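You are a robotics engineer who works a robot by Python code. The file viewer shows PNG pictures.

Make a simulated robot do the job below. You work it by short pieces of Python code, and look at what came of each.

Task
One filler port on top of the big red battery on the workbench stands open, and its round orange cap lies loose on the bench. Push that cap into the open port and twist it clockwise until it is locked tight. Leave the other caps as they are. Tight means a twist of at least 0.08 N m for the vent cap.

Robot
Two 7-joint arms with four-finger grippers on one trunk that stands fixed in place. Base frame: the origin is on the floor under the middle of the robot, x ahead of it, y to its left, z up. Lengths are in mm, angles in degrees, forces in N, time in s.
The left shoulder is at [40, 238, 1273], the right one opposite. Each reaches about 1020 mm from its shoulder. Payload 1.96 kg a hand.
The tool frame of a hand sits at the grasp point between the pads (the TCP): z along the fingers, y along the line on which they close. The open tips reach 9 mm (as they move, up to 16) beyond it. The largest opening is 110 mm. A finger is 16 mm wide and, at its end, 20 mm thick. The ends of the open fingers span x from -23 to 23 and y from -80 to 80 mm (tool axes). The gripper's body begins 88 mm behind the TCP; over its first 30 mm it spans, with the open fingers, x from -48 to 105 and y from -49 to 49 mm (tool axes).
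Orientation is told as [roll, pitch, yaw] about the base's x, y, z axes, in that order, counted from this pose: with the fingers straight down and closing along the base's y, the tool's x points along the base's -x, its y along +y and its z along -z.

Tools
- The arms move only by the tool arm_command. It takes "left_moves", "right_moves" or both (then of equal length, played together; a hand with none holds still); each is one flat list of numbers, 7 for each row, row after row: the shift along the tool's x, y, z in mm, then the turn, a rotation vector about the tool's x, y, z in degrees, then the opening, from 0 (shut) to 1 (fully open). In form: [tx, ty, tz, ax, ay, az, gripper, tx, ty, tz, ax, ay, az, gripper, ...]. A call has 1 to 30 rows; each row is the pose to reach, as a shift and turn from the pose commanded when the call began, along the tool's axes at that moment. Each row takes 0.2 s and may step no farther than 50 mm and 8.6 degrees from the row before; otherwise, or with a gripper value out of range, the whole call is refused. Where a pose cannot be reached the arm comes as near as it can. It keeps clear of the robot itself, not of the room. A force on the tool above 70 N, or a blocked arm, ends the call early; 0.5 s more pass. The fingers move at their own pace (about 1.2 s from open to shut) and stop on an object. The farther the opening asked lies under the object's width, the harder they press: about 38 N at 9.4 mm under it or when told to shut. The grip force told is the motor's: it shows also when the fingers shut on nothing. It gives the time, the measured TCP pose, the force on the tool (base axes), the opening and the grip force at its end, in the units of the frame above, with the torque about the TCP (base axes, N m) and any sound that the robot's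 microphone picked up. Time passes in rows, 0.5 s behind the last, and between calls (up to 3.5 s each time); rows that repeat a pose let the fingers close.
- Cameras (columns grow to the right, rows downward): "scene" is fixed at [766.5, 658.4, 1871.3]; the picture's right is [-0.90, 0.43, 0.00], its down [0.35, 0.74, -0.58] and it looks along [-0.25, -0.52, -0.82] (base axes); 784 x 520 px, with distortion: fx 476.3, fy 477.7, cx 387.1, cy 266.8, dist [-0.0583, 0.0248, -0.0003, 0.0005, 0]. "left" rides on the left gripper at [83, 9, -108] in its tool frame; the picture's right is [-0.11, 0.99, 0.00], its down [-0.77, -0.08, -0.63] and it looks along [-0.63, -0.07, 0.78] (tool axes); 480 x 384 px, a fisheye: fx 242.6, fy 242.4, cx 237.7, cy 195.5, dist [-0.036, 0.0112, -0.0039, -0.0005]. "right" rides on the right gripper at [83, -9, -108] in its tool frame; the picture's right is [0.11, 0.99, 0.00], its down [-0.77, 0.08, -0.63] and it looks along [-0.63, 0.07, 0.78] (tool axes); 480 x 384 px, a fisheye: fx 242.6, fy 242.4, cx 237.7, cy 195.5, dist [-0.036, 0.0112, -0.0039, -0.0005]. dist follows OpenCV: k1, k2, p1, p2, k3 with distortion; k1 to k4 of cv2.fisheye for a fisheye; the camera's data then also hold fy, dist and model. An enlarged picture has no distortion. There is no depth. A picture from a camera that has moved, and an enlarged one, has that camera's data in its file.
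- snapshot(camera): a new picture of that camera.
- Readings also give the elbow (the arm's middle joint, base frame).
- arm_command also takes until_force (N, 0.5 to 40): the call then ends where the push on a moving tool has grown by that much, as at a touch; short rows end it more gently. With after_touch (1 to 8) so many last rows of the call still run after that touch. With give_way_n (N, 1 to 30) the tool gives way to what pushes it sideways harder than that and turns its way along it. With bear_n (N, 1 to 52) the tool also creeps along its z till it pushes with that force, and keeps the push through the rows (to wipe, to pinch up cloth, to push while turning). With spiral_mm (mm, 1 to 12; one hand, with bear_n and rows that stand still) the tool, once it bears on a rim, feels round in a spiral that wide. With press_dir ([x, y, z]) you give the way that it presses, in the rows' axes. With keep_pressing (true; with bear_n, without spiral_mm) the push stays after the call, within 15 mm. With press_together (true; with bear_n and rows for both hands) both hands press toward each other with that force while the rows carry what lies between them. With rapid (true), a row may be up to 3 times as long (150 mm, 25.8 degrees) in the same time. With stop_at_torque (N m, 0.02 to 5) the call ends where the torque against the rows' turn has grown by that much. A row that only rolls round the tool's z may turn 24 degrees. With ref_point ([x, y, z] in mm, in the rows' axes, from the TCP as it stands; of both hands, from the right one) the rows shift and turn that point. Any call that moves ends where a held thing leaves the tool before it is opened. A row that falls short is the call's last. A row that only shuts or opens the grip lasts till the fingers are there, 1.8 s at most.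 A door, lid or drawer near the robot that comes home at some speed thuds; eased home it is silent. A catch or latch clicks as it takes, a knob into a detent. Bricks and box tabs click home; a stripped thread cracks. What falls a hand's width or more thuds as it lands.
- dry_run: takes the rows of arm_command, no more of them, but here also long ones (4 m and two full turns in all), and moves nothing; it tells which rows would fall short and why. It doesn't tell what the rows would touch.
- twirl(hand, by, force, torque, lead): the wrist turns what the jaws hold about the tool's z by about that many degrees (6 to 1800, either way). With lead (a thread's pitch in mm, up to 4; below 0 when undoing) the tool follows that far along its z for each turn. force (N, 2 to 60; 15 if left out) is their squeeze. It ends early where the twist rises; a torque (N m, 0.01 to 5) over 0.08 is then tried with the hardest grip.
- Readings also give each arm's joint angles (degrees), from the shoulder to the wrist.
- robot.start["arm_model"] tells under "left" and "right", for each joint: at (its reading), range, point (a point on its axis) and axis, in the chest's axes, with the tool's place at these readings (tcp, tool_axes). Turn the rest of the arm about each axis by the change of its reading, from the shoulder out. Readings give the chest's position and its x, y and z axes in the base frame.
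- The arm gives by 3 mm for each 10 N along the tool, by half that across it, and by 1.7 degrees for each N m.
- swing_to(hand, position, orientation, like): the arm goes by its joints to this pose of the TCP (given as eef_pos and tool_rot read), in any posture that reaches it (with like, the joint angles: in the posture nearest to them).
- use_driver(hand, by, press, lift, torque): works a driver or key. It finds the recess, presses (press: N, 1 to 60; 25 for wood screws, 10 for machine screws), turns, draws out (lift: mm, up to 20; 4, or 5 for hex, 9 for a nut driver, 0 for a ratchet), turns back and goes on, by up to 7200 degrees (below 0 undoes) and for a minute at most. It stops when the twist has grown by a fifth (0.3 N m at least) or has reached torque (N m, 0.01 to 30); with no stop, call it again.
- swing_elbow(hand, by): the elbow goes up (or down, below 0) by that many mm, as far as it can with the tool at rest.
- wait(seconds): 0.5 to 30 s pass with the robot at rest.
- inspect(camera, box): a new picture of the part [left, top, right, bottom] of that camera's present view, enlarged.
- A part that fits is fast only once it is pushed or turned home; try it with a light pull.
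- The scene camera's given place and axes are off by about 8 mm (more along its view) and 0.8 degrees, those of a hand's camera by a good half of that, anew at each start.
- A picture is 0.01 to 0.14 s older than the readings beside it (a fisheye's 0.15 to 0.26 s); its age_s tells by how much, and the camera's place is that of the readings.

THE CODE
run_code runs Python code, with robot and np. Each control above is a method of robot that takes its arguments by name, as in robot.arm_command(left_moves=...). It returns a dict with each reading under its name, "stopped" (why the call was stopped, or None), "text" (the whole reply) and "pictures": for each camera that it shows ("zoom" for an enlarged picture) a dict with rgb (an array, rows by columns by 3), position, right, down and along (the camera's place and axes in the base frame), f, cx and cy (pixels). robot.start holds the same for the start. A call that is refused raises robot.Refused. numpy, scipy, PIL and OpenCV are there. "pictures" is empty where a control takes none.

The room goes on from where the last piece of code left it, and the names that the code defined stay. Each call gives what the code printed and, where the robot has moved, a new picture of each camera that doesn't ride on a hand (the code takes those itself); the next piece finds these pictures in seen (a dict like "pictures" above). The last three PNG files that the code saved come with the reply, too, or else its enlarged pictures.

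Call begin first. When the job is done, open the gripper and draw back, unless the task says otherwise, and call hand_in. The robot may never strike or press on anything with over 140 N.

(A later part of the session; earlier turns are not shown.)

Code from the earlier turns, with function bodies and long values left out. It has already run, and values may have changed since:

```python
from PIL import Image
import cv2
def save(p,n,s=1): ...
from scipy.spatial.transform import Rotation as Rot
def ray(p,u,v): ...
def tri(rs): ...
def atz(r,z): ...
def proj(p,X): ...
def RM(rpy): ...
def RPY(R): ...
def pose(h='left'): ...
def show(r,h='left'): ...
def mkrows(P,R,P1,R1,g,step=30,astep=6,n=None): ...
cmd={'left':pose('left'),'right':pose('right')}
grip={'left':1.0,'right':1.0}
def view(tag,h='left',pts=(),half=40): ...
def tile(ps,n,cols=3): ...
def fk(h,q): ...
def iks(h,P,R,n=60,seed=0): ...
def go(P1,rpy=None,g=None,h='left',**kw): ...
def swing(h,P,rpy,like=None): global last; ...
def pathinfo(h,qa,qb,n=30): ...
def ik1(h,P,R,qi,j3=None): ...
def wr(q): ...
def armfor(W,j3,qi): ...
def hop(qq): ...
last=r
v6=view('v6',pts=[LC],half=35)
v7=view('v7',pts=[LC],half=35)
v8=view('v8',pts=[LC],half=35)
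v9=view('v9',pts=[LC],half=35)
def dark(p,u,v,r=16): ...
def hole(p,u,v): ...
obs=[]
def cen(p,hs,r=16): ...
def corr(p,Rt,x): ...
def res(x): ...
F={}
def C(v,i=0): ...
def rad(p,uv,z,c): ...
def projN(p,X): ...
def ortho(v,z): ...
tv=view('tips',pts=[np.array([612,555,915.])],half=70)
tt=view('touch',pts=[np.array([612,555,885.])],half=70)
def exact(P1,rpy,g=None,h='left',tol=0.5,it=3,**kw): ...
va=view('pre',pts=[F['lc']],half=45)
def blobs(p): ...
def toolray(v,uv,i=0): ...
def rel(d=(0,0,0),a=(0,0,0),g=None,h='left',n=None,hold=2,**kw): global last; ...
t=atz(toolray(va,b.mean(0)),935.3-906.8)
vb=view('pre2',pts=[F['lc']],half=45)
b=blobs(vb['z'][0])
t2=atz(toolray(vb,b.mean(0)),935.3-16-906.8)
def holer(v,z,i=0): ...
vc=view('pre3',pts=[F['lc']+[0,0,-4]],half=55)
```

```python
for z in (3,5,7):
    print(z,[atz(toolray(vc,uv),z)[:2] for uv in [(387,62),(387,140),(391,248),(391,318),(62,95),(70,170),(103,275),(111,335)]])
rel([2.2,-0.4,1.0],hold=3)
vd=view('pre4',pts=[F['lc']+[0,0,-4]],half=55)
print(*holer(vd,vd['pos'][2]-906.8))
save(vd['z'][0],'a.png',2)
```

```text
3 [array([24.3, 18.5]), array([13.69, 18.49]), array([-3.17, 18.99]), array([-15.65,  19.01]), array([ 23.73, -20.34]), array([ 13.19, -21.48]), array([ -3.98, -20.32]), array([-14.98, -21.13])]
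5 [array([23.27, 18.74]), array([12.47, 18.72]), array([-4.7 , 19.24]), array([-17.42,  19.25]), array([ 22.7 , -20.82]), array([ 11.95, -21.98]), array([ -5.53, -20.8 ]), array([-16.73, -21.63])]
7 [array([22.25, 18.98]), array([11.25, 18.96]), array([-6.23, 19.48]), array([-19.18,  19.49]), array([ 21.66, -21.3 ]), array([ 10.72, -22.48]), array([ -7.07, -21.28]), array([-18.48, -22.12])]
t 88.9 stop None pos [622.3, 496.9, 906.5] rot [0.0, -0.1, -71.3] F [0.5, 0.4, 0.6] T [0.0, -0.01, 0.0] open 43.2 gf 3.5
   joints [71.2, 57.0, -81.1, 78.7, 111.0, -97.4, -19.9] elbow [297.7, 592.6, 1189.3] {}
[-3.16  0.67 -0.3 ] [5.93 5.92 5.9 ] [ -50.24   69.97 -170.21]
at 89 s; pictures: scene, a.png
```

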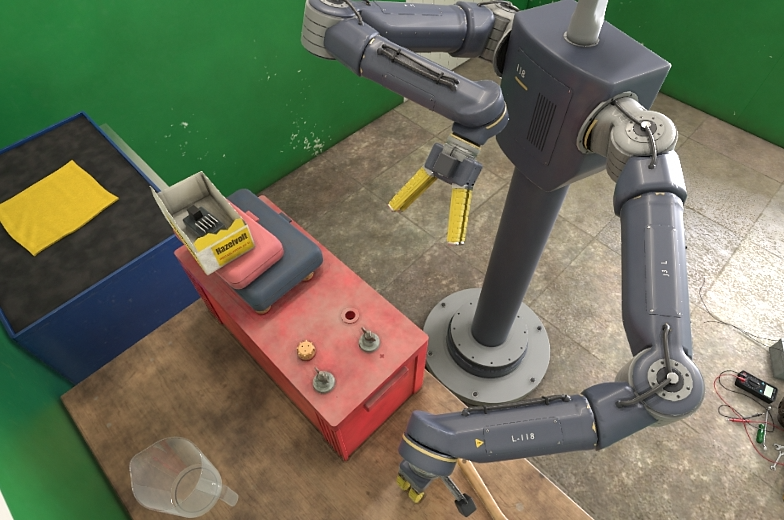

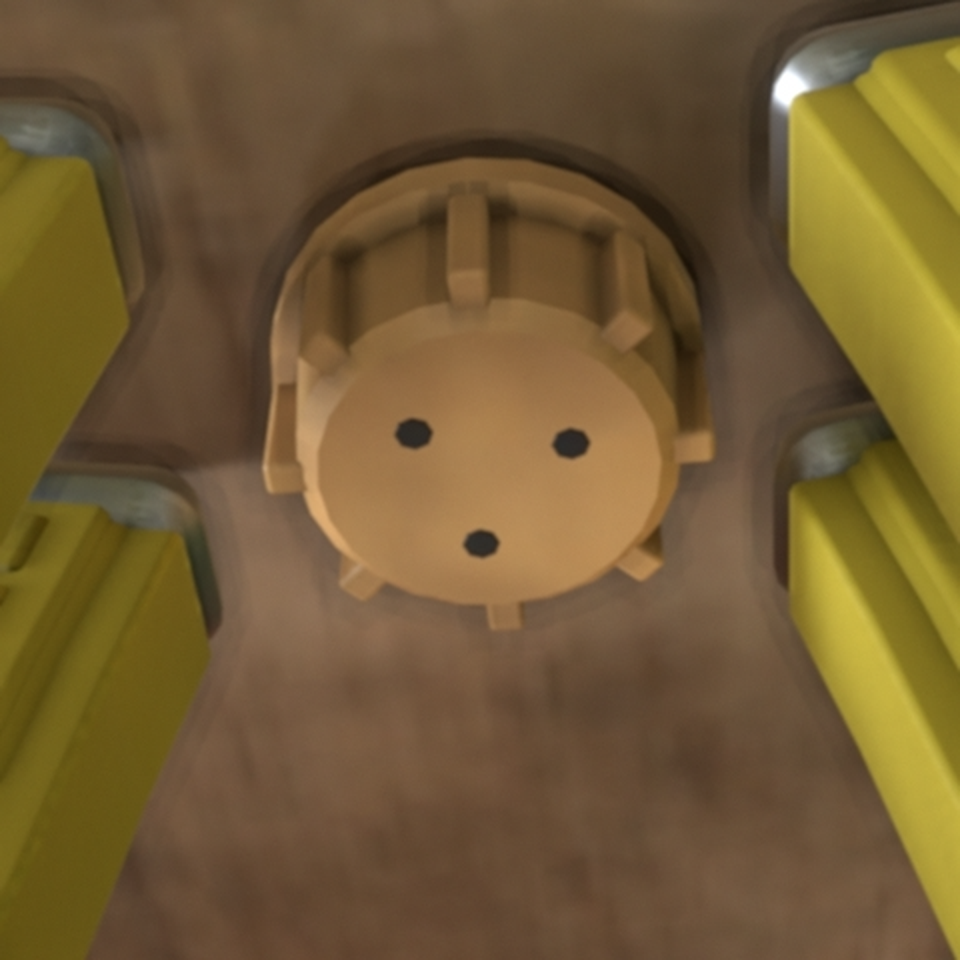

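```python
def capin(v,r0=5.92,i=0):
    b=blobs(v['z'][i])
    if len(b)!=3: return None
    z=0
    for k in range(4):
        P=np.array([atz(toolray(v,u,i),z) for u in b]);c=P.mean(0);r=np.linalg.norm(P-c,axis=1).mean()
        z=(z+108)*r0/r-108
    return c,np.degrees(np.arctan2((P-c)[:,1],(P-c)[:,0]))
for k in range(4):
    c=capin(vd)[0];print('cap',c)
    if abs(c[0]-0.3)<0.8 and abs(c[1])<1.0: break
    rel([(c[0]-0.3)*0.4,c[1]*0.4,0],hold=3)
    vd=view('pre4',pts=[F['lc']+[0,0,-4]],half=55)
print(capin(vd));save(vd['z'][0],'a.png',1)
```

```text
cap [-3.2   0.67 -0.24]
t 89.8 stop None pos [623.7, 497.2, 906.3] rot [0.0, 0.0, -71.3] F [0.1, -0.2, -0.4] T [0.0, 0.02, -0.01] open 43.2 gf 3.8
   joints [71.2, 56.9, -81.1, 78.6, 111.0, -97.4, -19.9] elbow [296.7, 587.9, 1192.4] {}
cap [-3.39 -1.03 -0.5 ]
t 90.7 stop None pos [623.0, 495.1, 905.1] rot [0.0, 0.0, -71.3] F [-0.9, 0.0, -0.3] T [0.04, 0.0, -0.03] open 43.2 gf 3.9
   joints [71.1, 56.7, -81.1, 78.7, 110.9, -97.4, -19.6] elbow [298.1, 588.9, 1191.4] {}
cap [-1.13  0.32 -1.21]
t 91.6 stop None pos [623.9, 493.8, 904.9] rot [0.0, 0.1, -71.0] F [0.6, 0.2, -0.1] T [-0.03, -0.01, -0.04] open 43.2 gf 3.3
   joints [71.2, 56.6, -81.1, 78.7, 111.0, -97.5, -19.5] elbow [299.2, 589.5, 1188.9] {}
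cap [ 1.1   0.87 -0.42]
t 92.5 stop None pos [624.0, 493.6, 904.8] rot [0.0, 0.0, -71.2] F [-0.4, -0.1, -0.9] T [0.01, 0.01, -0.02] open 43.2 gf 3.5
   joints [71.2, 56.6, -81.1, 78.7, 111.0, -97.5, -19.5] elbow [299.2, 589.5, 1188.9] {}
(array([ 0.71,  0.5 , -1.05]), array([ -49.98,   70.21, -169.81]))
at 93 s; pictures: scene, a.png
```

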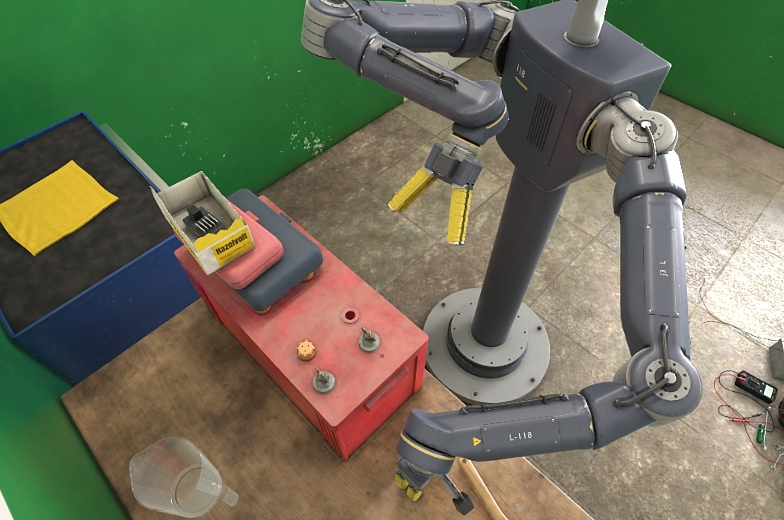

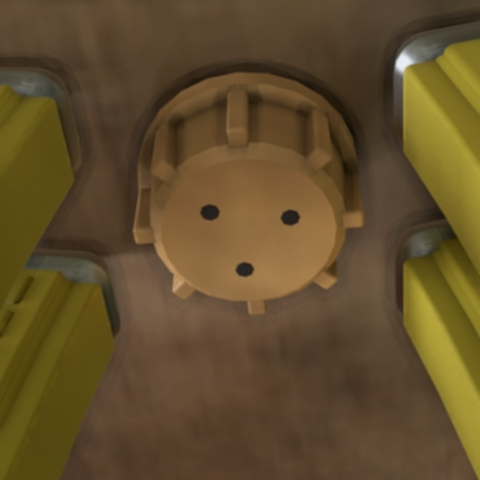

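```python
rel([0,0,-1],g=0.29,hold=4)
ve=view('g1',pts=[F['lc']+[0,0,-4]],half=55);print(capin(ve))
rel(g=0.20,hold=5)
vf=view('g2',pts=[F['lc']+[0,0,-4]],half=55);print(capin(vf))
tile([ve['z'][0],vf['z'][0]],'a.png')
```

```text
t 93.6 stop None pos [624.0, 493.7, 906.2] rot [0.0, 0.0, -71.2] F [-0.3, -0.6, 0.7] T [-0.03, 0.01, 0.02] open 32.2 gf 3.7
   joints [71.3, 56.7, -81.1, 78.8, 111.0, -97.6, -19.5] elbow [299.2, 589.5, 1188.9] {}
(array([ 1.09,  0.65, -1.42]), array([ -49.98,   70.25, -170.01]))
t 95.4 stop None pos [624.1, 493.6, 906.2] rot [0.0, 0.0, -71.2] F [-0.4, 0.4, -0.6] T [0.01, 0.04, -0.04] open 23.6 gf 4.5
   joints [71.3, 56.7, -81.1, 78.8, 111.0, -97.6, -19.5] elbow [299.2, 589.5, 1188.9] {}
(array([ 1.08,  0.64, -1.39]), array([ -49.96,   70.3 , -170.03]))
at 95 s; pictures: scene, a.png
```

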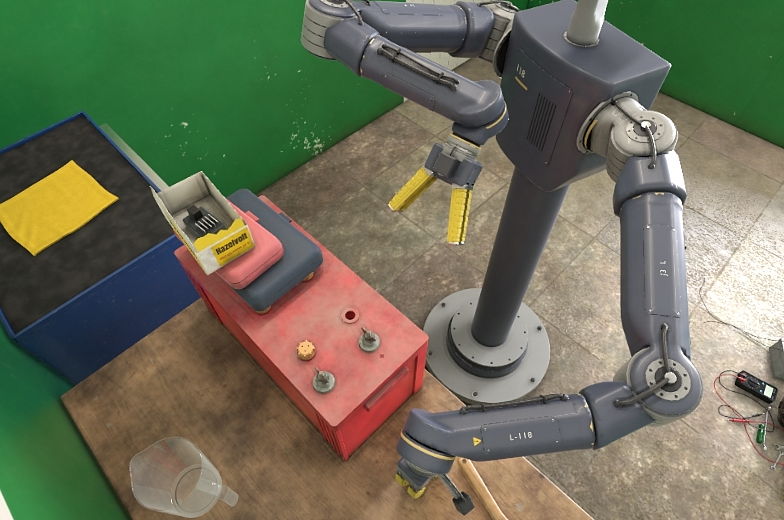

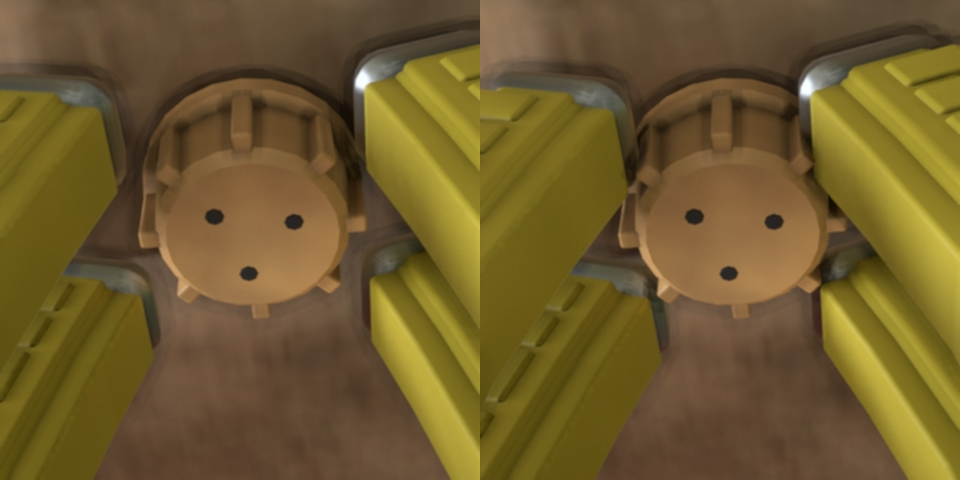

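```python
rel(g=0.15,hold=5)
vg=view('g3',pts=[F['lc']+[0,0,-4]],half=55);print(capin(vg))
rel(g=0.09,hold=5)
vh=view('g4',pts=[F['lc']+[0,0,-4]],half=55);print(capin(vh))
tile([vg['z'][0],vh['z'][0]],'a.png')
```

```text
t 97.2 stop None pos [624.0, 493.6, 906.2] rot [0.0, 0.0, -71.2] F [-0.6, -0.7, -0.5] T [0.0, 0.0, -0.02] open 18.2 gf 4.3
   joints [71.3, 56.7, -81.1, 78.8, 111.0, -97.6, -19.5] elbow [299.2, 589.5, 1188.9] {}
(array([-0.62,  0.02, -1.67]), array([ -45.78,   74.43, -165.71]))
t 99.0 stop None pos [624.1, 493.6, 906.4] rot [0.0, -0.1, -71.2] F [0.6, -0.6, 0.4] T [0.01, 0.0, 0.0] open 15.2 gf 17.8
   joints [71.3, 56.7, -81.1, 78.8, 111.1, -97.6, -19.4] elbow [299.2, 589.5, 1188.9] {}
(array([-0.92, -0.04, -1.26]), array([ -46.7 ,   73.5 , -166.63]))
at 99 s; pictures: scene, a.png
```

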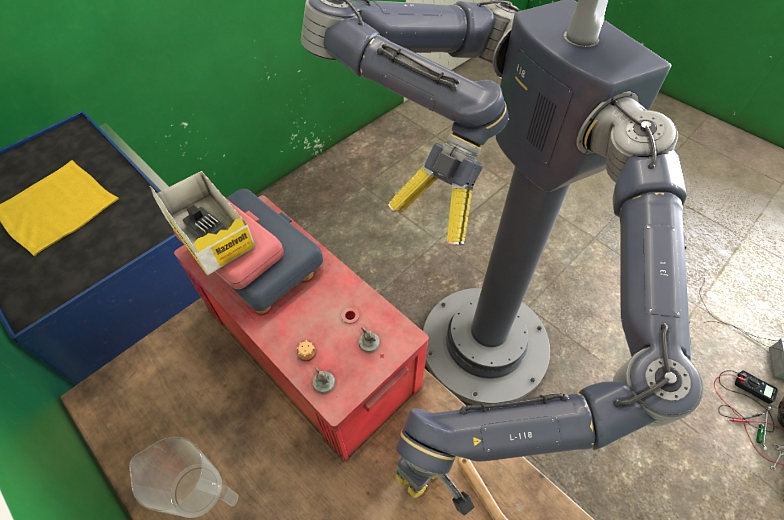

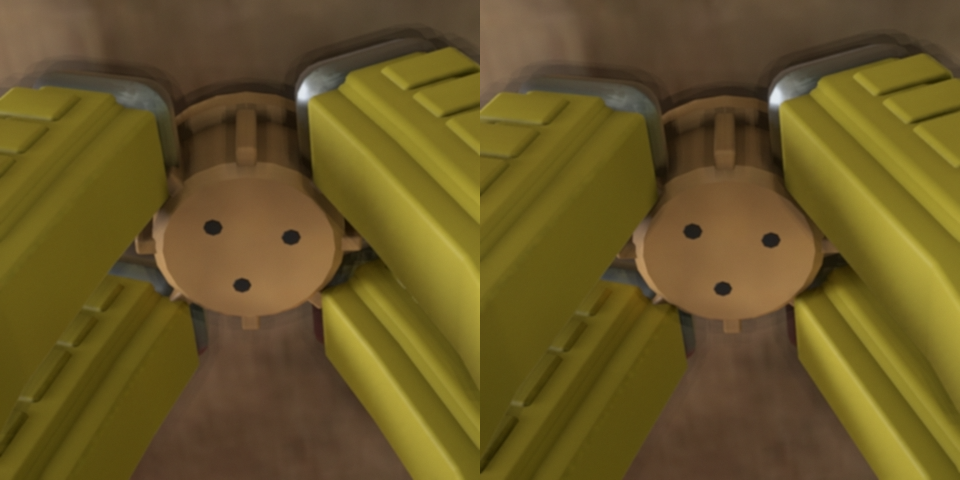

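```python
rel(g=0.055,hold=3)
rel([0,0,-40],n=5)
vi=view('lift',pts=[np.array(last['left_eef_pos'])+[0,0,-4]],half=55);print(capin(vi),holer(vi,-1.2))
vj=view('liftR',h='right',pts=[np.array(last['left_eef_pos'])+[0,0,-4]],half=25)
tile([vi['z'][0],vj['z'][0]],'a.png')
```

```text
t 100.4 stop None pos [624.3, 493.7, 908.0] rot [0.0, -0.1, -71.2] F [-0.3, 0.1, 2.6] T [0.04, -0.04, 0.01] open 13.0 gf 25.6
   joints [71.3, 56.7, -81.1, 78.8, 111.1, -97.6, -19.4] elbow [299.2, 589.5, 1188.9] {}
t 102.3 stop None pos [625.5, 494.1, 947.2] rot [0.0, -0.1, -71.2] F [0.7, 0.3, -0.3] T [0.02, 0.02, -0.02] open 41.3 gf 4.1
   joints [75.0, 57.7, -81.0, 80.4, 114.7, -102.4, -16.9] elbow [298.7, 594.4, 1210.2] {}
(array([-0.56, -1.02, 41.01]), array([ -49.66,   70.74, -169.43])) (array([22.16,  1.11, -1.2 ]), array([4.23, 4.23, 4.21]), array([ -49.66,   70.74, -169.43]))
at 103 s; pictures: scene, a.png
```

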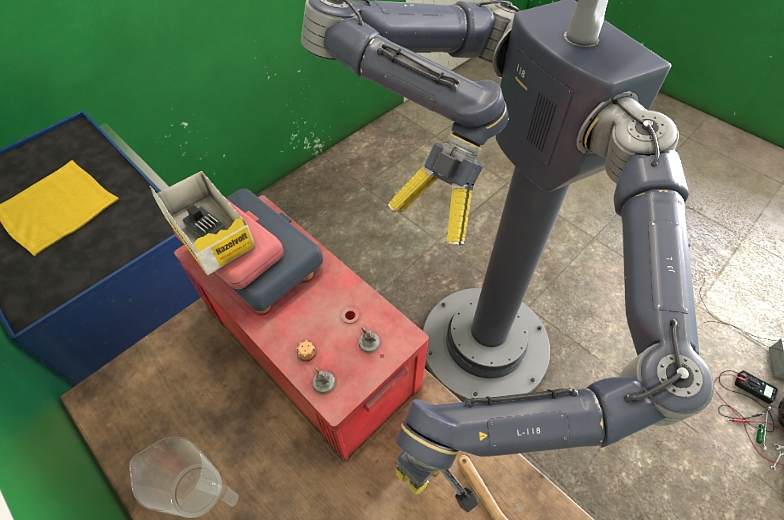

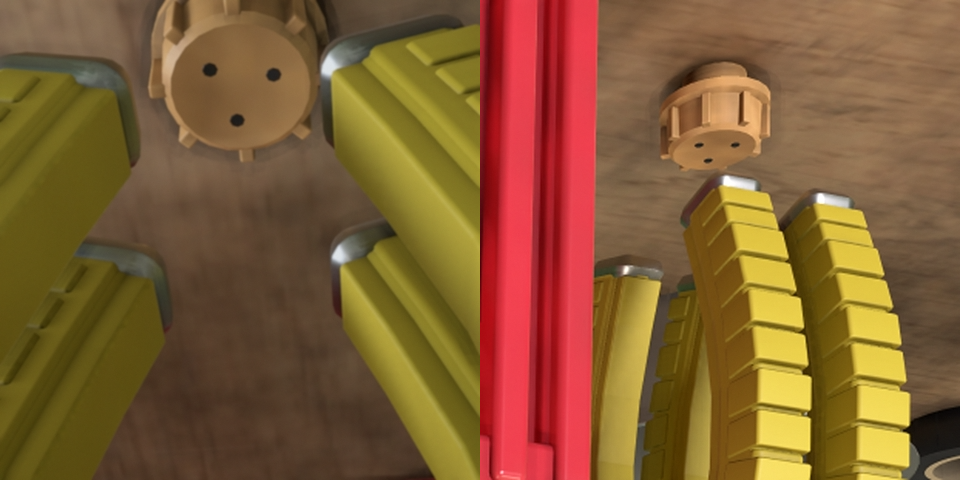

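```python
print(last['text']);print(grip)
r=robot.wait(seconds=1.0);last=r;show(r)
vi=view('after',pts=[np.array(last['left_eef_pos'])+[0,0,-20]],half=55);print(capin(vi))
tile([vi['z'][0],vi['s']],'a.png')
```

```text
t: 102.3
left_eef_pos: [625.5, 494.1, 947.2]
left_tool_rot: [0.0, -0.1, -71.2]
left_wrist_force: [0.7, 0.3, -0.3]
left_mean force: [-0.25, 0.09, 0.02]
left_ft_torque: [0.02, 0.02, -0.02]
left_opening: 41.3
left_grip_force: 4.1
left_joint angles: [75.0, 57.7, -81.0, 80.4, 114.7, -102.4, -16.9]
left_elbow: [298.7, 594.4, 1210.2]
right_eef_pos: [438.1, 136.7, 1168.8]
right_tool_rot: [-0.1, -41.8, 25.3]
right_wrist_force: [-0.3, 0.0, -0.5]
right_mean force: [0.34, -0.29, -0.05]
right_ft_torque: [0.02, 0.0, 0.0]
right_opening: 110.0
right_grip_force: 0.1
right_joint angles: [105.9, 2.4, -91.6, 128.4, -153.4, 107.4, -110.4]
right_elbow: [465.8, -224.6, 1394.7]
left joints allow a turn about the tool's z of: [160.0, -210.0]
chest position: [-0.7, -0.6, 1272.2]
chest axes: [[1.0, 0.0, 0.0], [0.0, 1.0, 0.0], [0.0, 0.0, 1.0]]
{'left': 0.055, 'right': 1.0}
t 103.5 stop None pos [625.5, 494.0, 947.1] rot [0.0, -0.1, -71.2] F [-0.6, 0.2, 0.0] T [0.01, -0.02, 0.01] open 7.4 gf 4.7
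   joints [74.9, 57.7, -81.0, 80.4, 114.7, -102.4, -16.9] elbow [298.7, 594.4, 1210.2] {}
None
at 104 s; pictures: scene, a.png
```

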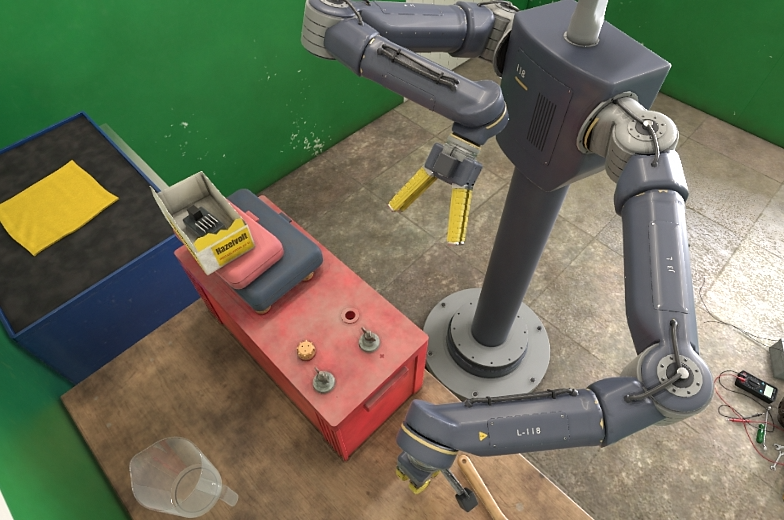

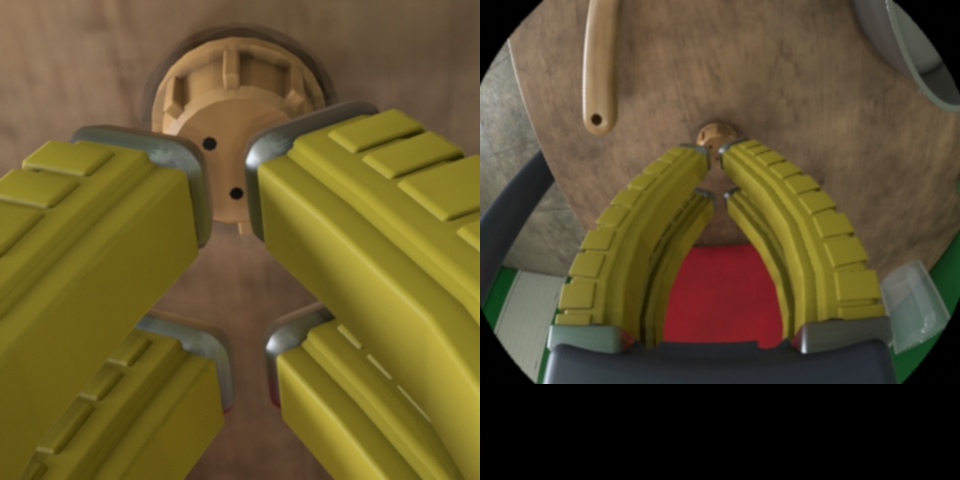

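```python
def gtest(g,calls=4,rows=1,dz=0):
    global last
    out=[]
    for k in range(calls):
        r=robot.arm_command(left_moves=[0,0,dz,0,0,0,g]*rows);last=r
        out.append((r['t'],r['left_opening']))
    grip['left']=g;print(g,out)
gtest(0.055,3)
gtest(0.15,3)
gtest(0.09,3)
gtest(0.055,5)
gtest(0.04,5)
gtest(0.0,4)
```

```text
0.055 [(104.2, 7.4), (104.5, 7.4), (104.8, 7.4)]
0.15 [(105.7, 17.3), (105.9, 17.6), (106.2, 17.6)]
0.09 [(107.0, 10.1), (107.3, 10.6), (107.6, 10.6)]
0.055 [(109.0, 7.9), (109.3, 7.9), (109.6, 7.9), (109.9, 7.9), (110.2, 7.9)]
0.04 [(111.5, 4.9), (111.8, 4.9), (112.1, 4.9), (112.4, 4.9), (112.7, 4.9)]
0.0 [(113.5, 0.2), (113.8, 0.2), (114.1, 0.2), (114.4, 0.2)]
at 114 s; pictures: scene
```

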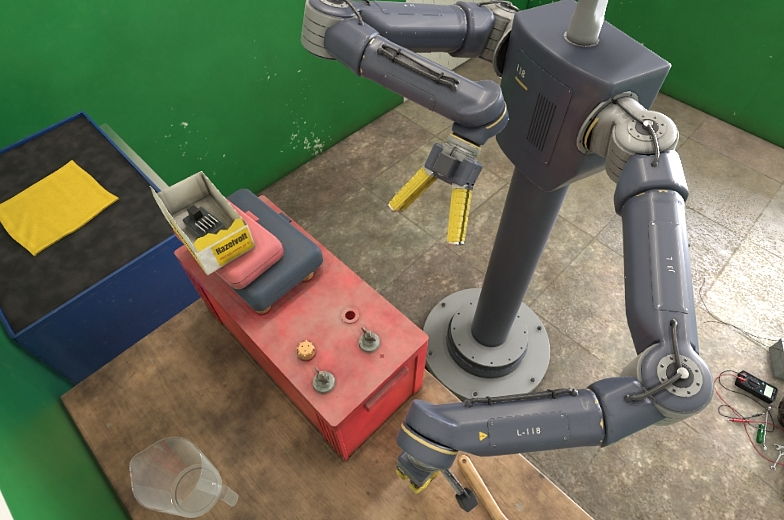

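```python
rel(g=0.39,hold=3)
vd=view('p',pts=[F['lc']],half=55);c=capin(vd)[0];print(c)
rel([c[0],c[1],c[2]-12],hold=3)
vd=view('p',pts=[F['lc']],half=55);c=capin(vd)[0];print(c)
rel([c[0]*0.5,c[1]*0.5,c[2]+0.5],n=4,hold=3)
for k in range(6):
    vd=view('p',pts=[F['lc']+[0,0,-4]],half=55)
    c=capin(vd)[0];print('cap',c)
    if abs(c[0]+0.5)<1.1 and abs(c[1])<1.1 and abs(c[2]+0.7)<1.2: break
    rel([(c[0]+0.5)*0.4,c[1]*0.4,(c[2]+0.7)*0.5],hold=3)
save(vd['z'][0],'a.png',1)
```

```text
t 116.0 stop None pos [625.5, 494.1, 947.1] rot [0.0, -0.1, -71.2] F [-0.5, -1.4, 0.4] T [0.0, -0.03, 0.02] open 43.4 gf 3.0
   joints [74.9, 57.7, -81.0, 80.4, 114.7, -102.4, -16.9] elbow [298.7, 594.4, 1210.2] {}
[-0.47 -1.04 40.73]
t 117.1 stop None pos [624.4, 494.2, 919.8] rot [0.0, 0.0, -71.2] F [0.2, -0.2, -0.5] T [0.01, 0.04, -0.01] open 43.4 gf 3.6
   joints [72.2, 57.1, -80.7, 79.4, 112.1, -99.2, -18.7] elbow [298.6, 591.1, 1196.8] {}
[-1.82  0.48 13.1 ]
t 118.6 stop None pos [624.3, 494.1, 904.6] rot [0.0, -0.1, -71.2] F [0.0, 0.2, -0.1] T [-0.02, -0.02, 0.01] open 43.4 gf 3.3
   joints [70.8, 56.6, -80.6, 78.7, 110.8, -97.6, -19.5] elbow [297.1, 590.8, 1187.5] {}
cap [-2.09 -1.21 -1.98]
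t 119.5 stop None pos [624.4, 493.1, 904.5] rot [0.0, -0.1, -71.2] F [0.4, 0.3, 0.8] T [0.01, 0.03, 0.01] open 43.4 gf 3.2
   joints [70.9, 56.6, -80.6, 78.7, 110.8, -97.7, -19.4] elbow [297.1, 590.8, 1187.5] {}
cap [ 0.23  1.09 -2.88]
t 120.4 stop None pos [625.1, 493.6, 906.5] rot [0.0, -0.1, -71.2] F [-0.4, -0.6, -0.5] T [0.0, -0.04, -0.03] open 43.4 gf 3.7
   joints [71.0, 56.5, -80.6, 78.6, 110.9, -97.9, -19.4] elbow [294.5, 587.3, 1187.9] {}
cap [-1.39 -0.08  1.3 ]
t 121.3 stop None pos [626.0, 493.6, 906.4] rot [0.0, -0.1, -71.2] F [-0.8, 0.6, 0.5] T [0.0, 0.02, 0.0] open 43.4 gf 2.6
   joints [71.0, 56.4, -80.6, 78.5, 110.9, -97.9, -19.4] elbow [297.2, 590.5, 1189.9] {}
cap [-1.97 -0.9   0.57]
t 122.2 stop None pos [626.1, 492.8, 906.5] rot [0.0, -0.1, -71.2] F [-0.5, -0.3, 0.1] T [0.02, 0.01, -0.02] open 43.4 gf 3.2
   joints [70.9, 56.4, -80.6, 78.6, 110.8, -97.8, -19.3] elbow [300.0, 589.8, 1188.7] {}
cap [ 0.5  -1.16  0.18]
t 123.1 stop None pos [625.0, 491.2, 904.0] rot [0.0, -0.1, -71.2] F [-0.1, 0.7, 1.2] T [0.02, 0.01, 0.02] open 43.4 gf 3.5
   joints [70.8, 56.4, -80.6, 78.7, 110.7, -97.7, -19.3] elbow [300.0, 589.8, 1188.7] {}
cap [ 0.47  1.09 -2.87]
t 124.0 stop None pos [623.6, 492.2, 904.4] rot [0.0, -0.1, -71.2] F [-0.8, -0.7, 0.3] T [0.0, -0.03, 0.04] open 43.4 gf 2.7
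   joints [70.9, 56.6, -80.6, 78.9, 110.8, -97.8, -19.2] elbow [296.5, 589.0, 1187.0] {}
at 124 s; pictures: scene, a.png
```

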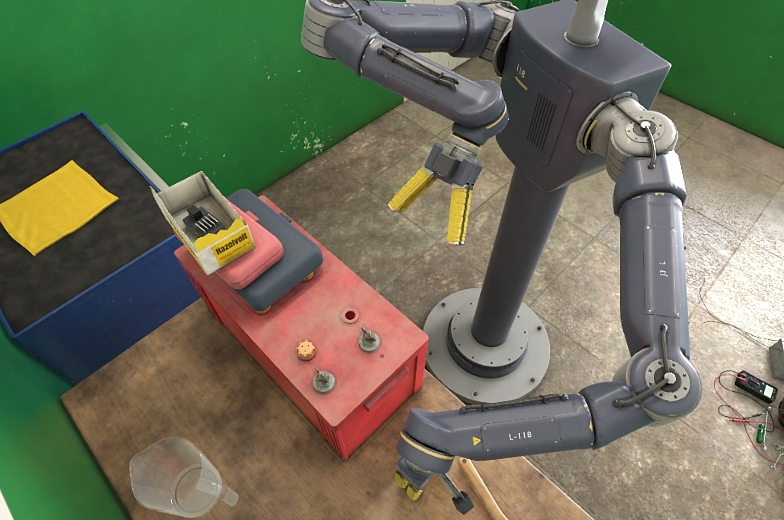

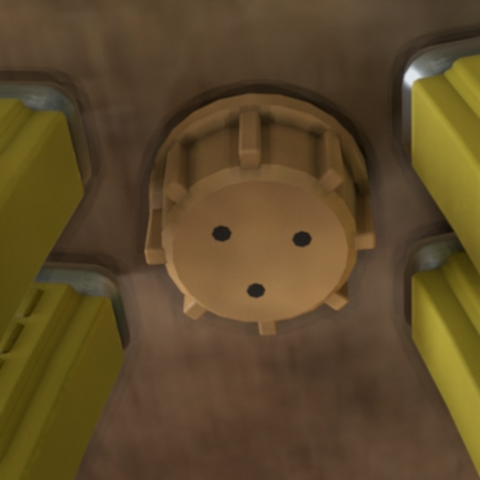

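```python
for k in range(5):
    vd=view('p',pts=[F['lc']+[0,0,-4]],half=55)
    c=capin(vd)[0];print('cap',c)
    if abs(c[0]+0.5)<1.8 and abs(c[1])<1.6 and -1.7<c[2]<0.7: break
    rel([(c[0]+0.5)*0.2,c[1]*0.2,(c[2]+0.5)*0.4],hold=3)
else: raise SystemExit
rel(g=0.05,hold=5)
r=robot.wait(seconds=2.0);last=r;show(r)
vh=view('g4',pts=[F['lc']+[0,0,-4]],half=55);print(capin(vh),holer(vh,0))
save(vh['z'][0],'a.png',1)
```

```text
cap [-0.04  2.21 -0.73]
t 124.9 stop None pos [624.2, 493.0, 906.1] rot [0.0, -0.1, -71.2] F [-0.2, 0.3, 0.2] T [-0.01, -0.01, 0.0] open 43.4 gf 3.4
   joints [70.9, 56.5, -80.5, 78.7, 110.8, -97.8, -19.4] elbow [296.5, 589.0, 1187.0] {}
cap [-0.22 -0.32  0.09]
t 127.1 stop None pos [624.2, 492.9, 906.4] rot [0.0, -0.1, -71.2] F [-0.4, -0.8, -0.7] T [0.0, -0.01, -0.01] open 13.3 gf 24.0
   joints [70.9, 56.6, -80.5, 78.7, 110.9, -97.8, -19.4] elbow [296.5, 589.0, 1187.0] {}
t 129.1 stop None pos [624.3, 492.9, 906.4] rot [0.0, -0.1, -71.2] F [-1.1, -0.6, 0.9] T [-0.04, 0.0, 0.02] open 13.4 gf 24.5
   joints [70.9, 56.6, -80.5, 78.7, 110.9, -97.8, -19.4] elbow [296.5, 589.0, 1187.0] {}
(array([-0.8 , -1.05,  0.58]), array([ -49.45,   70.8 , -169.5 ])) (array([-0.37, -1.  ,  0.  ]), array([5.91, 5.88, 5.87]), array([ -49.45,   70.8 , -169.5 ]))
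at 129 s; pictures: scene, a.png
```

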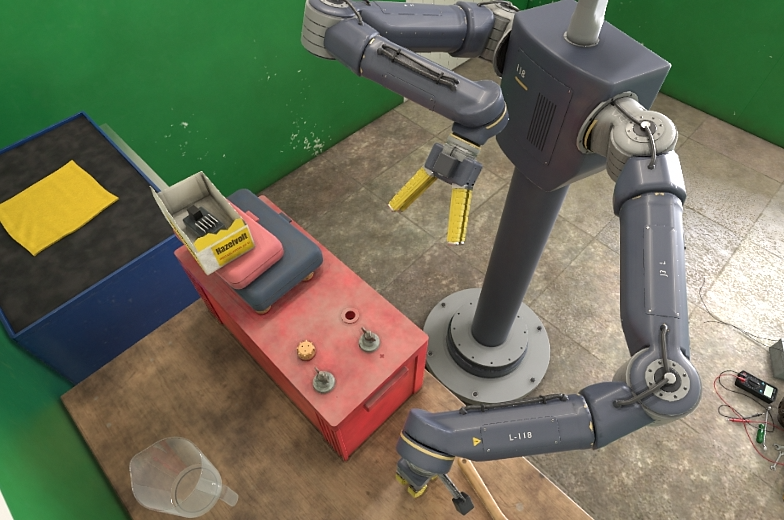

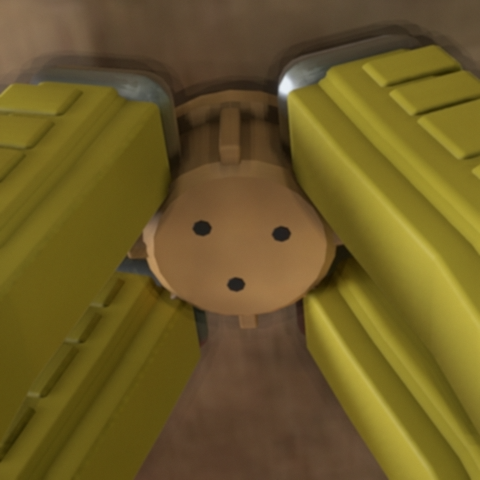

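```python
r=rel([0,0,-4],n=2,hold=3)
r=robot.wait(seconds=1.0);last=r;show(r)
vi=view('lift',pts=[np.array(last['left_eef_pos'])+[0,0,-4]],half=55);c=capin(vi);print(c)
if c is not None and abs(c[0][2])<2 and last['left_grip_force']>18:
    rel([0,0,-25],n=4,hold=3)
    vi=view('lift',pts=[np.array(last['left_eef_pos'])+[0,0,-4]],half=55);print(capin(vi))
vj=view('liftR',h='right',pts=[np.array(last['left_eef_pos'])+[0,0,-4]],half=25)
tile([vi['z'][0],vj['z'][0]],'a.png')
```

```text
t 130.2 stop None pos [625.1, 492.1, 908.2] rot [0.0, -0.1, -71.2] F [0.2, 0.1, 0.5] T [0.0, 0.02, 0.0] open 13.4 gf 24.1
   joints [71.2, 56.5, -80.5, 78.7, 111.1, -98.2, -19.2] elbow [300.8, 590.4, 1190.8] {}
t 131.2 stop None pos [625.0, 492.1, 908.2] rot [0.0, -0.1, -71.2] F [-1.3, 0.6, 1.0] T [0.03, -0.03, -0.03] open 13.4 gf 24.2
   joints [71.2, 56.5, -80.5, 78.7, 111.1, -98.2, -19.2] elbow [300.8, 590.4, 1190.8] {}
(array([-1.24, -0.03, -1.19]), array([ -49.35,   70.85, -169.36]))
t 132.7 stop None pos [624.4, 492.8, 936.4] rot [0.0, 0.0, -71.2] F [-0.5, -0.3, 0.0] T [-0.03, 0.02, 0.01] open 13.4 gf 24.6
   joints [73.5, 57.4, -80.5, 80.2, 113.5, -101.3, -17.3] elbow [296.2, 595.0, 1202.9] {}
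(array([-0.08, -0.64,  0.66]), array([ -49.55,   70.73, -169.6 ]))
at 133 s; pictures: scene, a.png
```

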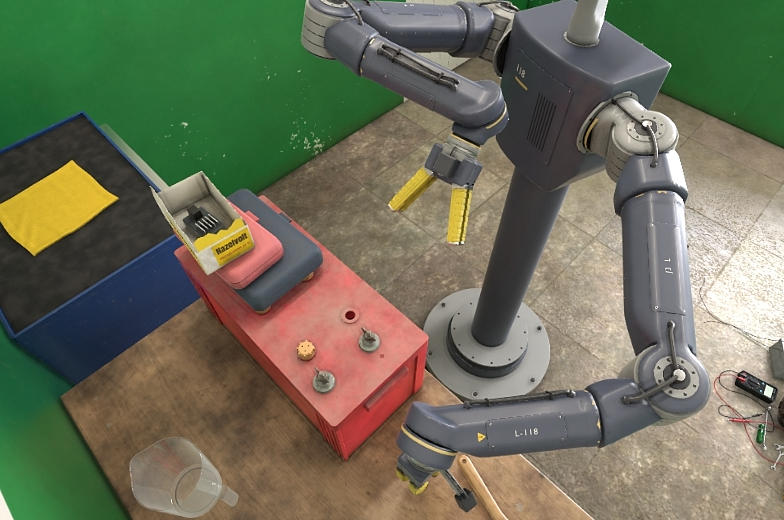

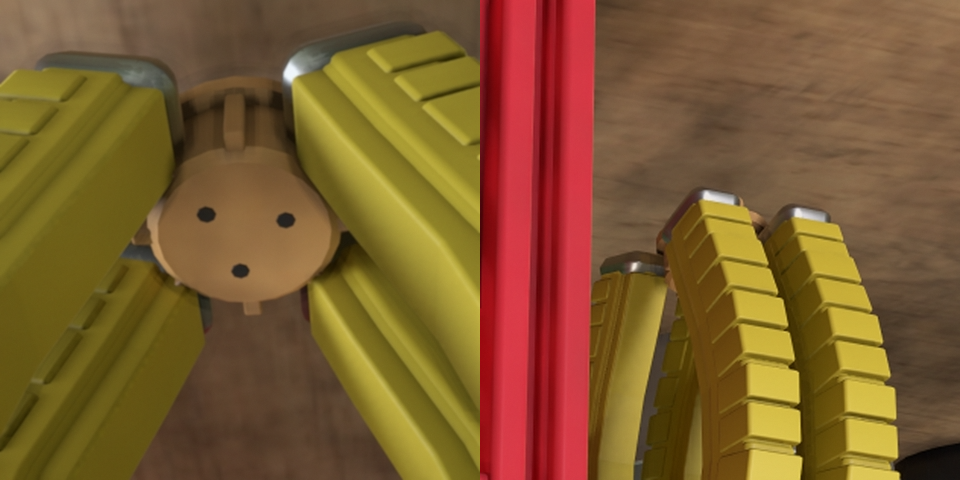

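```python
cmd['left']=pose('left');cmd['right']=pose('right')
go([470,152,1103],[0,-42,25],h='right',hold=1)
go([624,495,1215],[0,0,-42],step=25,hold=0)
go([641,240,1215],[0,0,22],step=25,hold=0)
go([641,227,1185],[0,0,22],hold=3)
pr=view('prof2',h='right',pts=[np.array([641,227,1150.]),np.array(last['left_eef_pos'])+[0,0,-12]],half=40)
vi=view('carry',pts=[np.array(last['left_eef_pos'])+[0,0,-4]],half=55);print(capin(vi))
Image.fromarray(np.hstack([pr['z'][0]['rgb'][::-1,::-1],pr['z'][1]['rgb'][::-1,::-1]])).resize((1920,960),Image.LANCZOS).save('a.png')
print(pr['s']['position'])
```

```text
t 133.8 stop None pos [470.4, 151.5, 1103.4] rot [-0.1, -41.8, 25.4] F [0.7, -0.2, -0.2] T [-0.01, 0.04, 0.0] open 110.0 gf 0.1
   joints [103.9, 0.9, -102.2, 123.8, -156.5, 96.8, -103.7] elbow [474.9, -214.7, 1373.6] {}
   !! ["right joints allow a turn about the tool's z of: [280.0, -110.0]"]
t 136.7 stop None pos [623.0, 494.8, 1213.3] rot [-0.1, 0.2, -42.0] F [0.5, 0.7, 0.5] T [0.0, 0.01, 0.02] open 13.4 gf 24.9
   joints [107.0, 55.9, -91.5, 76.8, 144.7, -132.0, 27.8] elbow [304.1, 586.0, 1351.5] {}
   !! ["left joints allow a turn about the tool's z of: [220.0, -170.0]"]
t 139.3 stop None pos [640.9, 238.4, 1213.9] rot [0.2, -0.1, 22.0] F [0.2, -0.4, 0.0] T [-0.03, 0.03, -0.04] open 13.4 gf 25.2
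   joints [117.4, 35.0, -109.8, 85.9, 146.7, -107.7, 103.0] elbow [384.0, 468.6, 1438.6] {}
   !! ["left joints allow a turn about the tool's z of: [320.0, -90.0]"]
t 140.3 stop None pos [641.4, 226.2, 1183.0] rot [0.2, 0.2, 21.8] F [-0.2, -0.6, -1.0] T [0.0, 0.01, 0.03] open 13.4 gf 25.0
   joints [114.6, 34.6, -109.6, 87.5, 143.1, -104.3, 103.4] elbow [391.7, 464.2, 1422.8] {}
   !! ["left joints allow a turn about the tool's z of: [320.0, -90.0]"]
(array([ 0.06, -1.6 ,  0.63]), array([ -49.62,   70.75, -169.51]))
[ 352.6   86.5 1126.3]
at 140 s; pictures: scene, a.png
```

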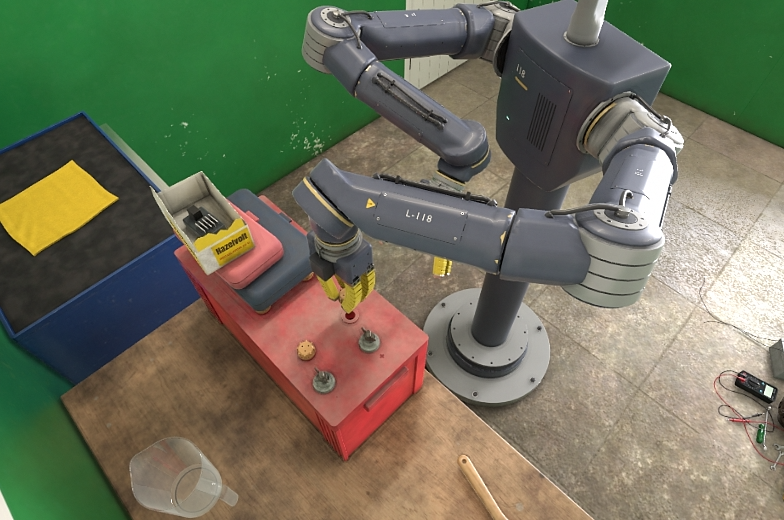

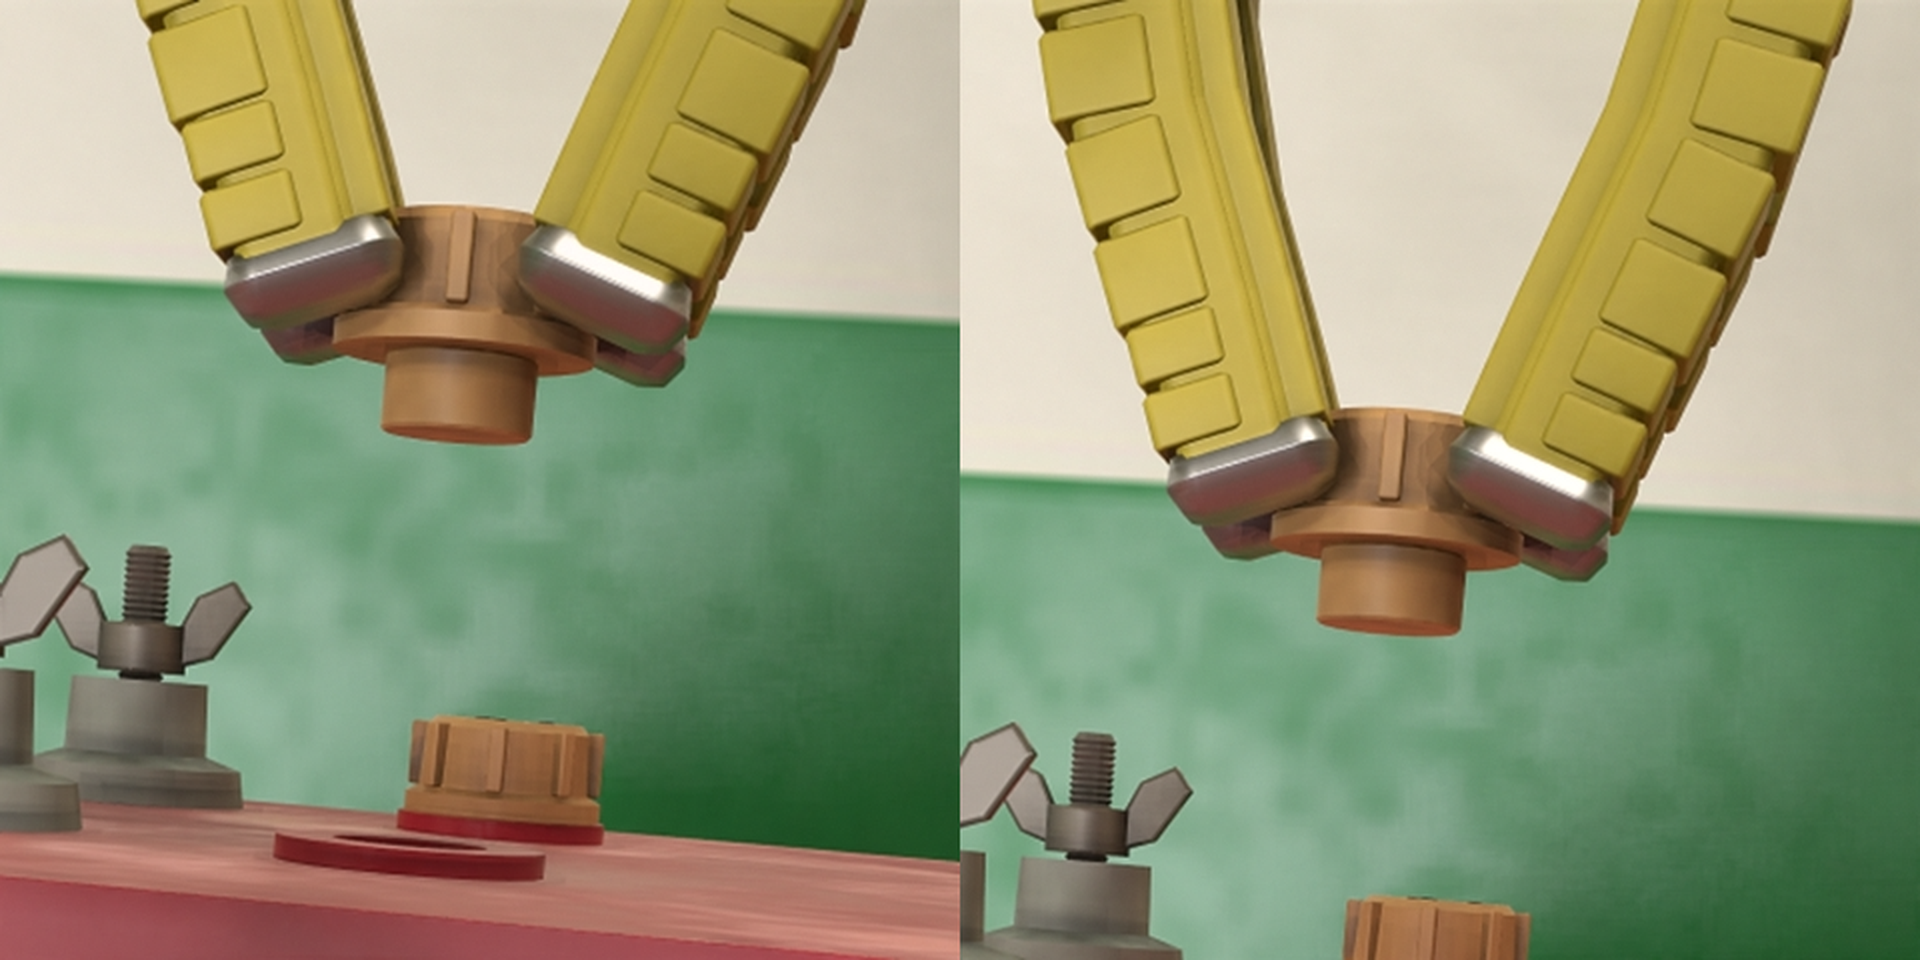

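```python
PT=F['port'].copy()
go([641,227,1185],[0,0,-43],hold=0)
cmd['left']=pose('left')
go([PT[0],PT[1],1160],[0,0,-43],step=10,hold=2)
go([PT[0],PT[1],1143],[0,0,-43],step=4,hold=3,until_force=4)
def look(n='a.png',zc=1118):
    a=view('side',h='right',pts=[np.array([PT[0],PT[1],zc+8.])],half=40)
    b=view('top',pts=[np.array([PT[0],PT[1],zc])],half=45)
    Image.fromarray(np.hstack([a['z'][0]['rgb'][::-1,::-1],b['z'][0]['rgb']])).resize((1920,960),Image.LANCZOS).save(n)
    return a,b
a,b=look();print(capin(b));print(proj(C(b),PT)*2)
```

```text
t 143.0 stop None pos [642.2, 226.6, 1183.7] rot [-0.1, -0.1, -43.0] F [0.8, 0.7, -0.3] T [0.02, -0.01, 0.01] open 13.4 gf 24.9
   joints [104.7, 36.3, -93.0, 87.4, 141.7, -118.4, 48.4] elbow [403.1, 470.8, 1365.4] {}
   !! ["left joints allow a turn about the tool's z of: [250.0, -160.0]"]
t 144.0 stop None pos [640.0, 227.8, 1159.5] rot [-0.1, -0.1, -43.0] F [-0.3, 0.4, 0.3] T [0.0, 0.0, 0.01] open 13.4 gf 25.2
   joints [102.5, 37.0, -92.8, 89.1, 138.9, -116.4, 48.1] elbow [406.0, 477.2, 1352.1] {}
   !! ["left joints allow a turn about the tool's z of: [250.0, -160.0]"]
t 145.8 stop None pos [640.9, 225.8, 1141.4] rot [-0.1, -0.1, -43.0] F [0.4, 0.4, -0.2] T [-0.04, 0.03, 0.03] open 13.4 gf 25.2
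   joints [100.8, 37.2, -92.7, 89.6, 136.8, -115.0, 47.7] elbow [404.9, 481.3, 1340.7] {}
   !! ["left joints allow a turn about the tool's z of: [250.0, -160.0]"]
(array([-0.67, -1.09, -1.55]), array([ -49.55,   70.86, -169.41]))
[494.24 387.79]
at 146 s; pictures: scene, a.png
```

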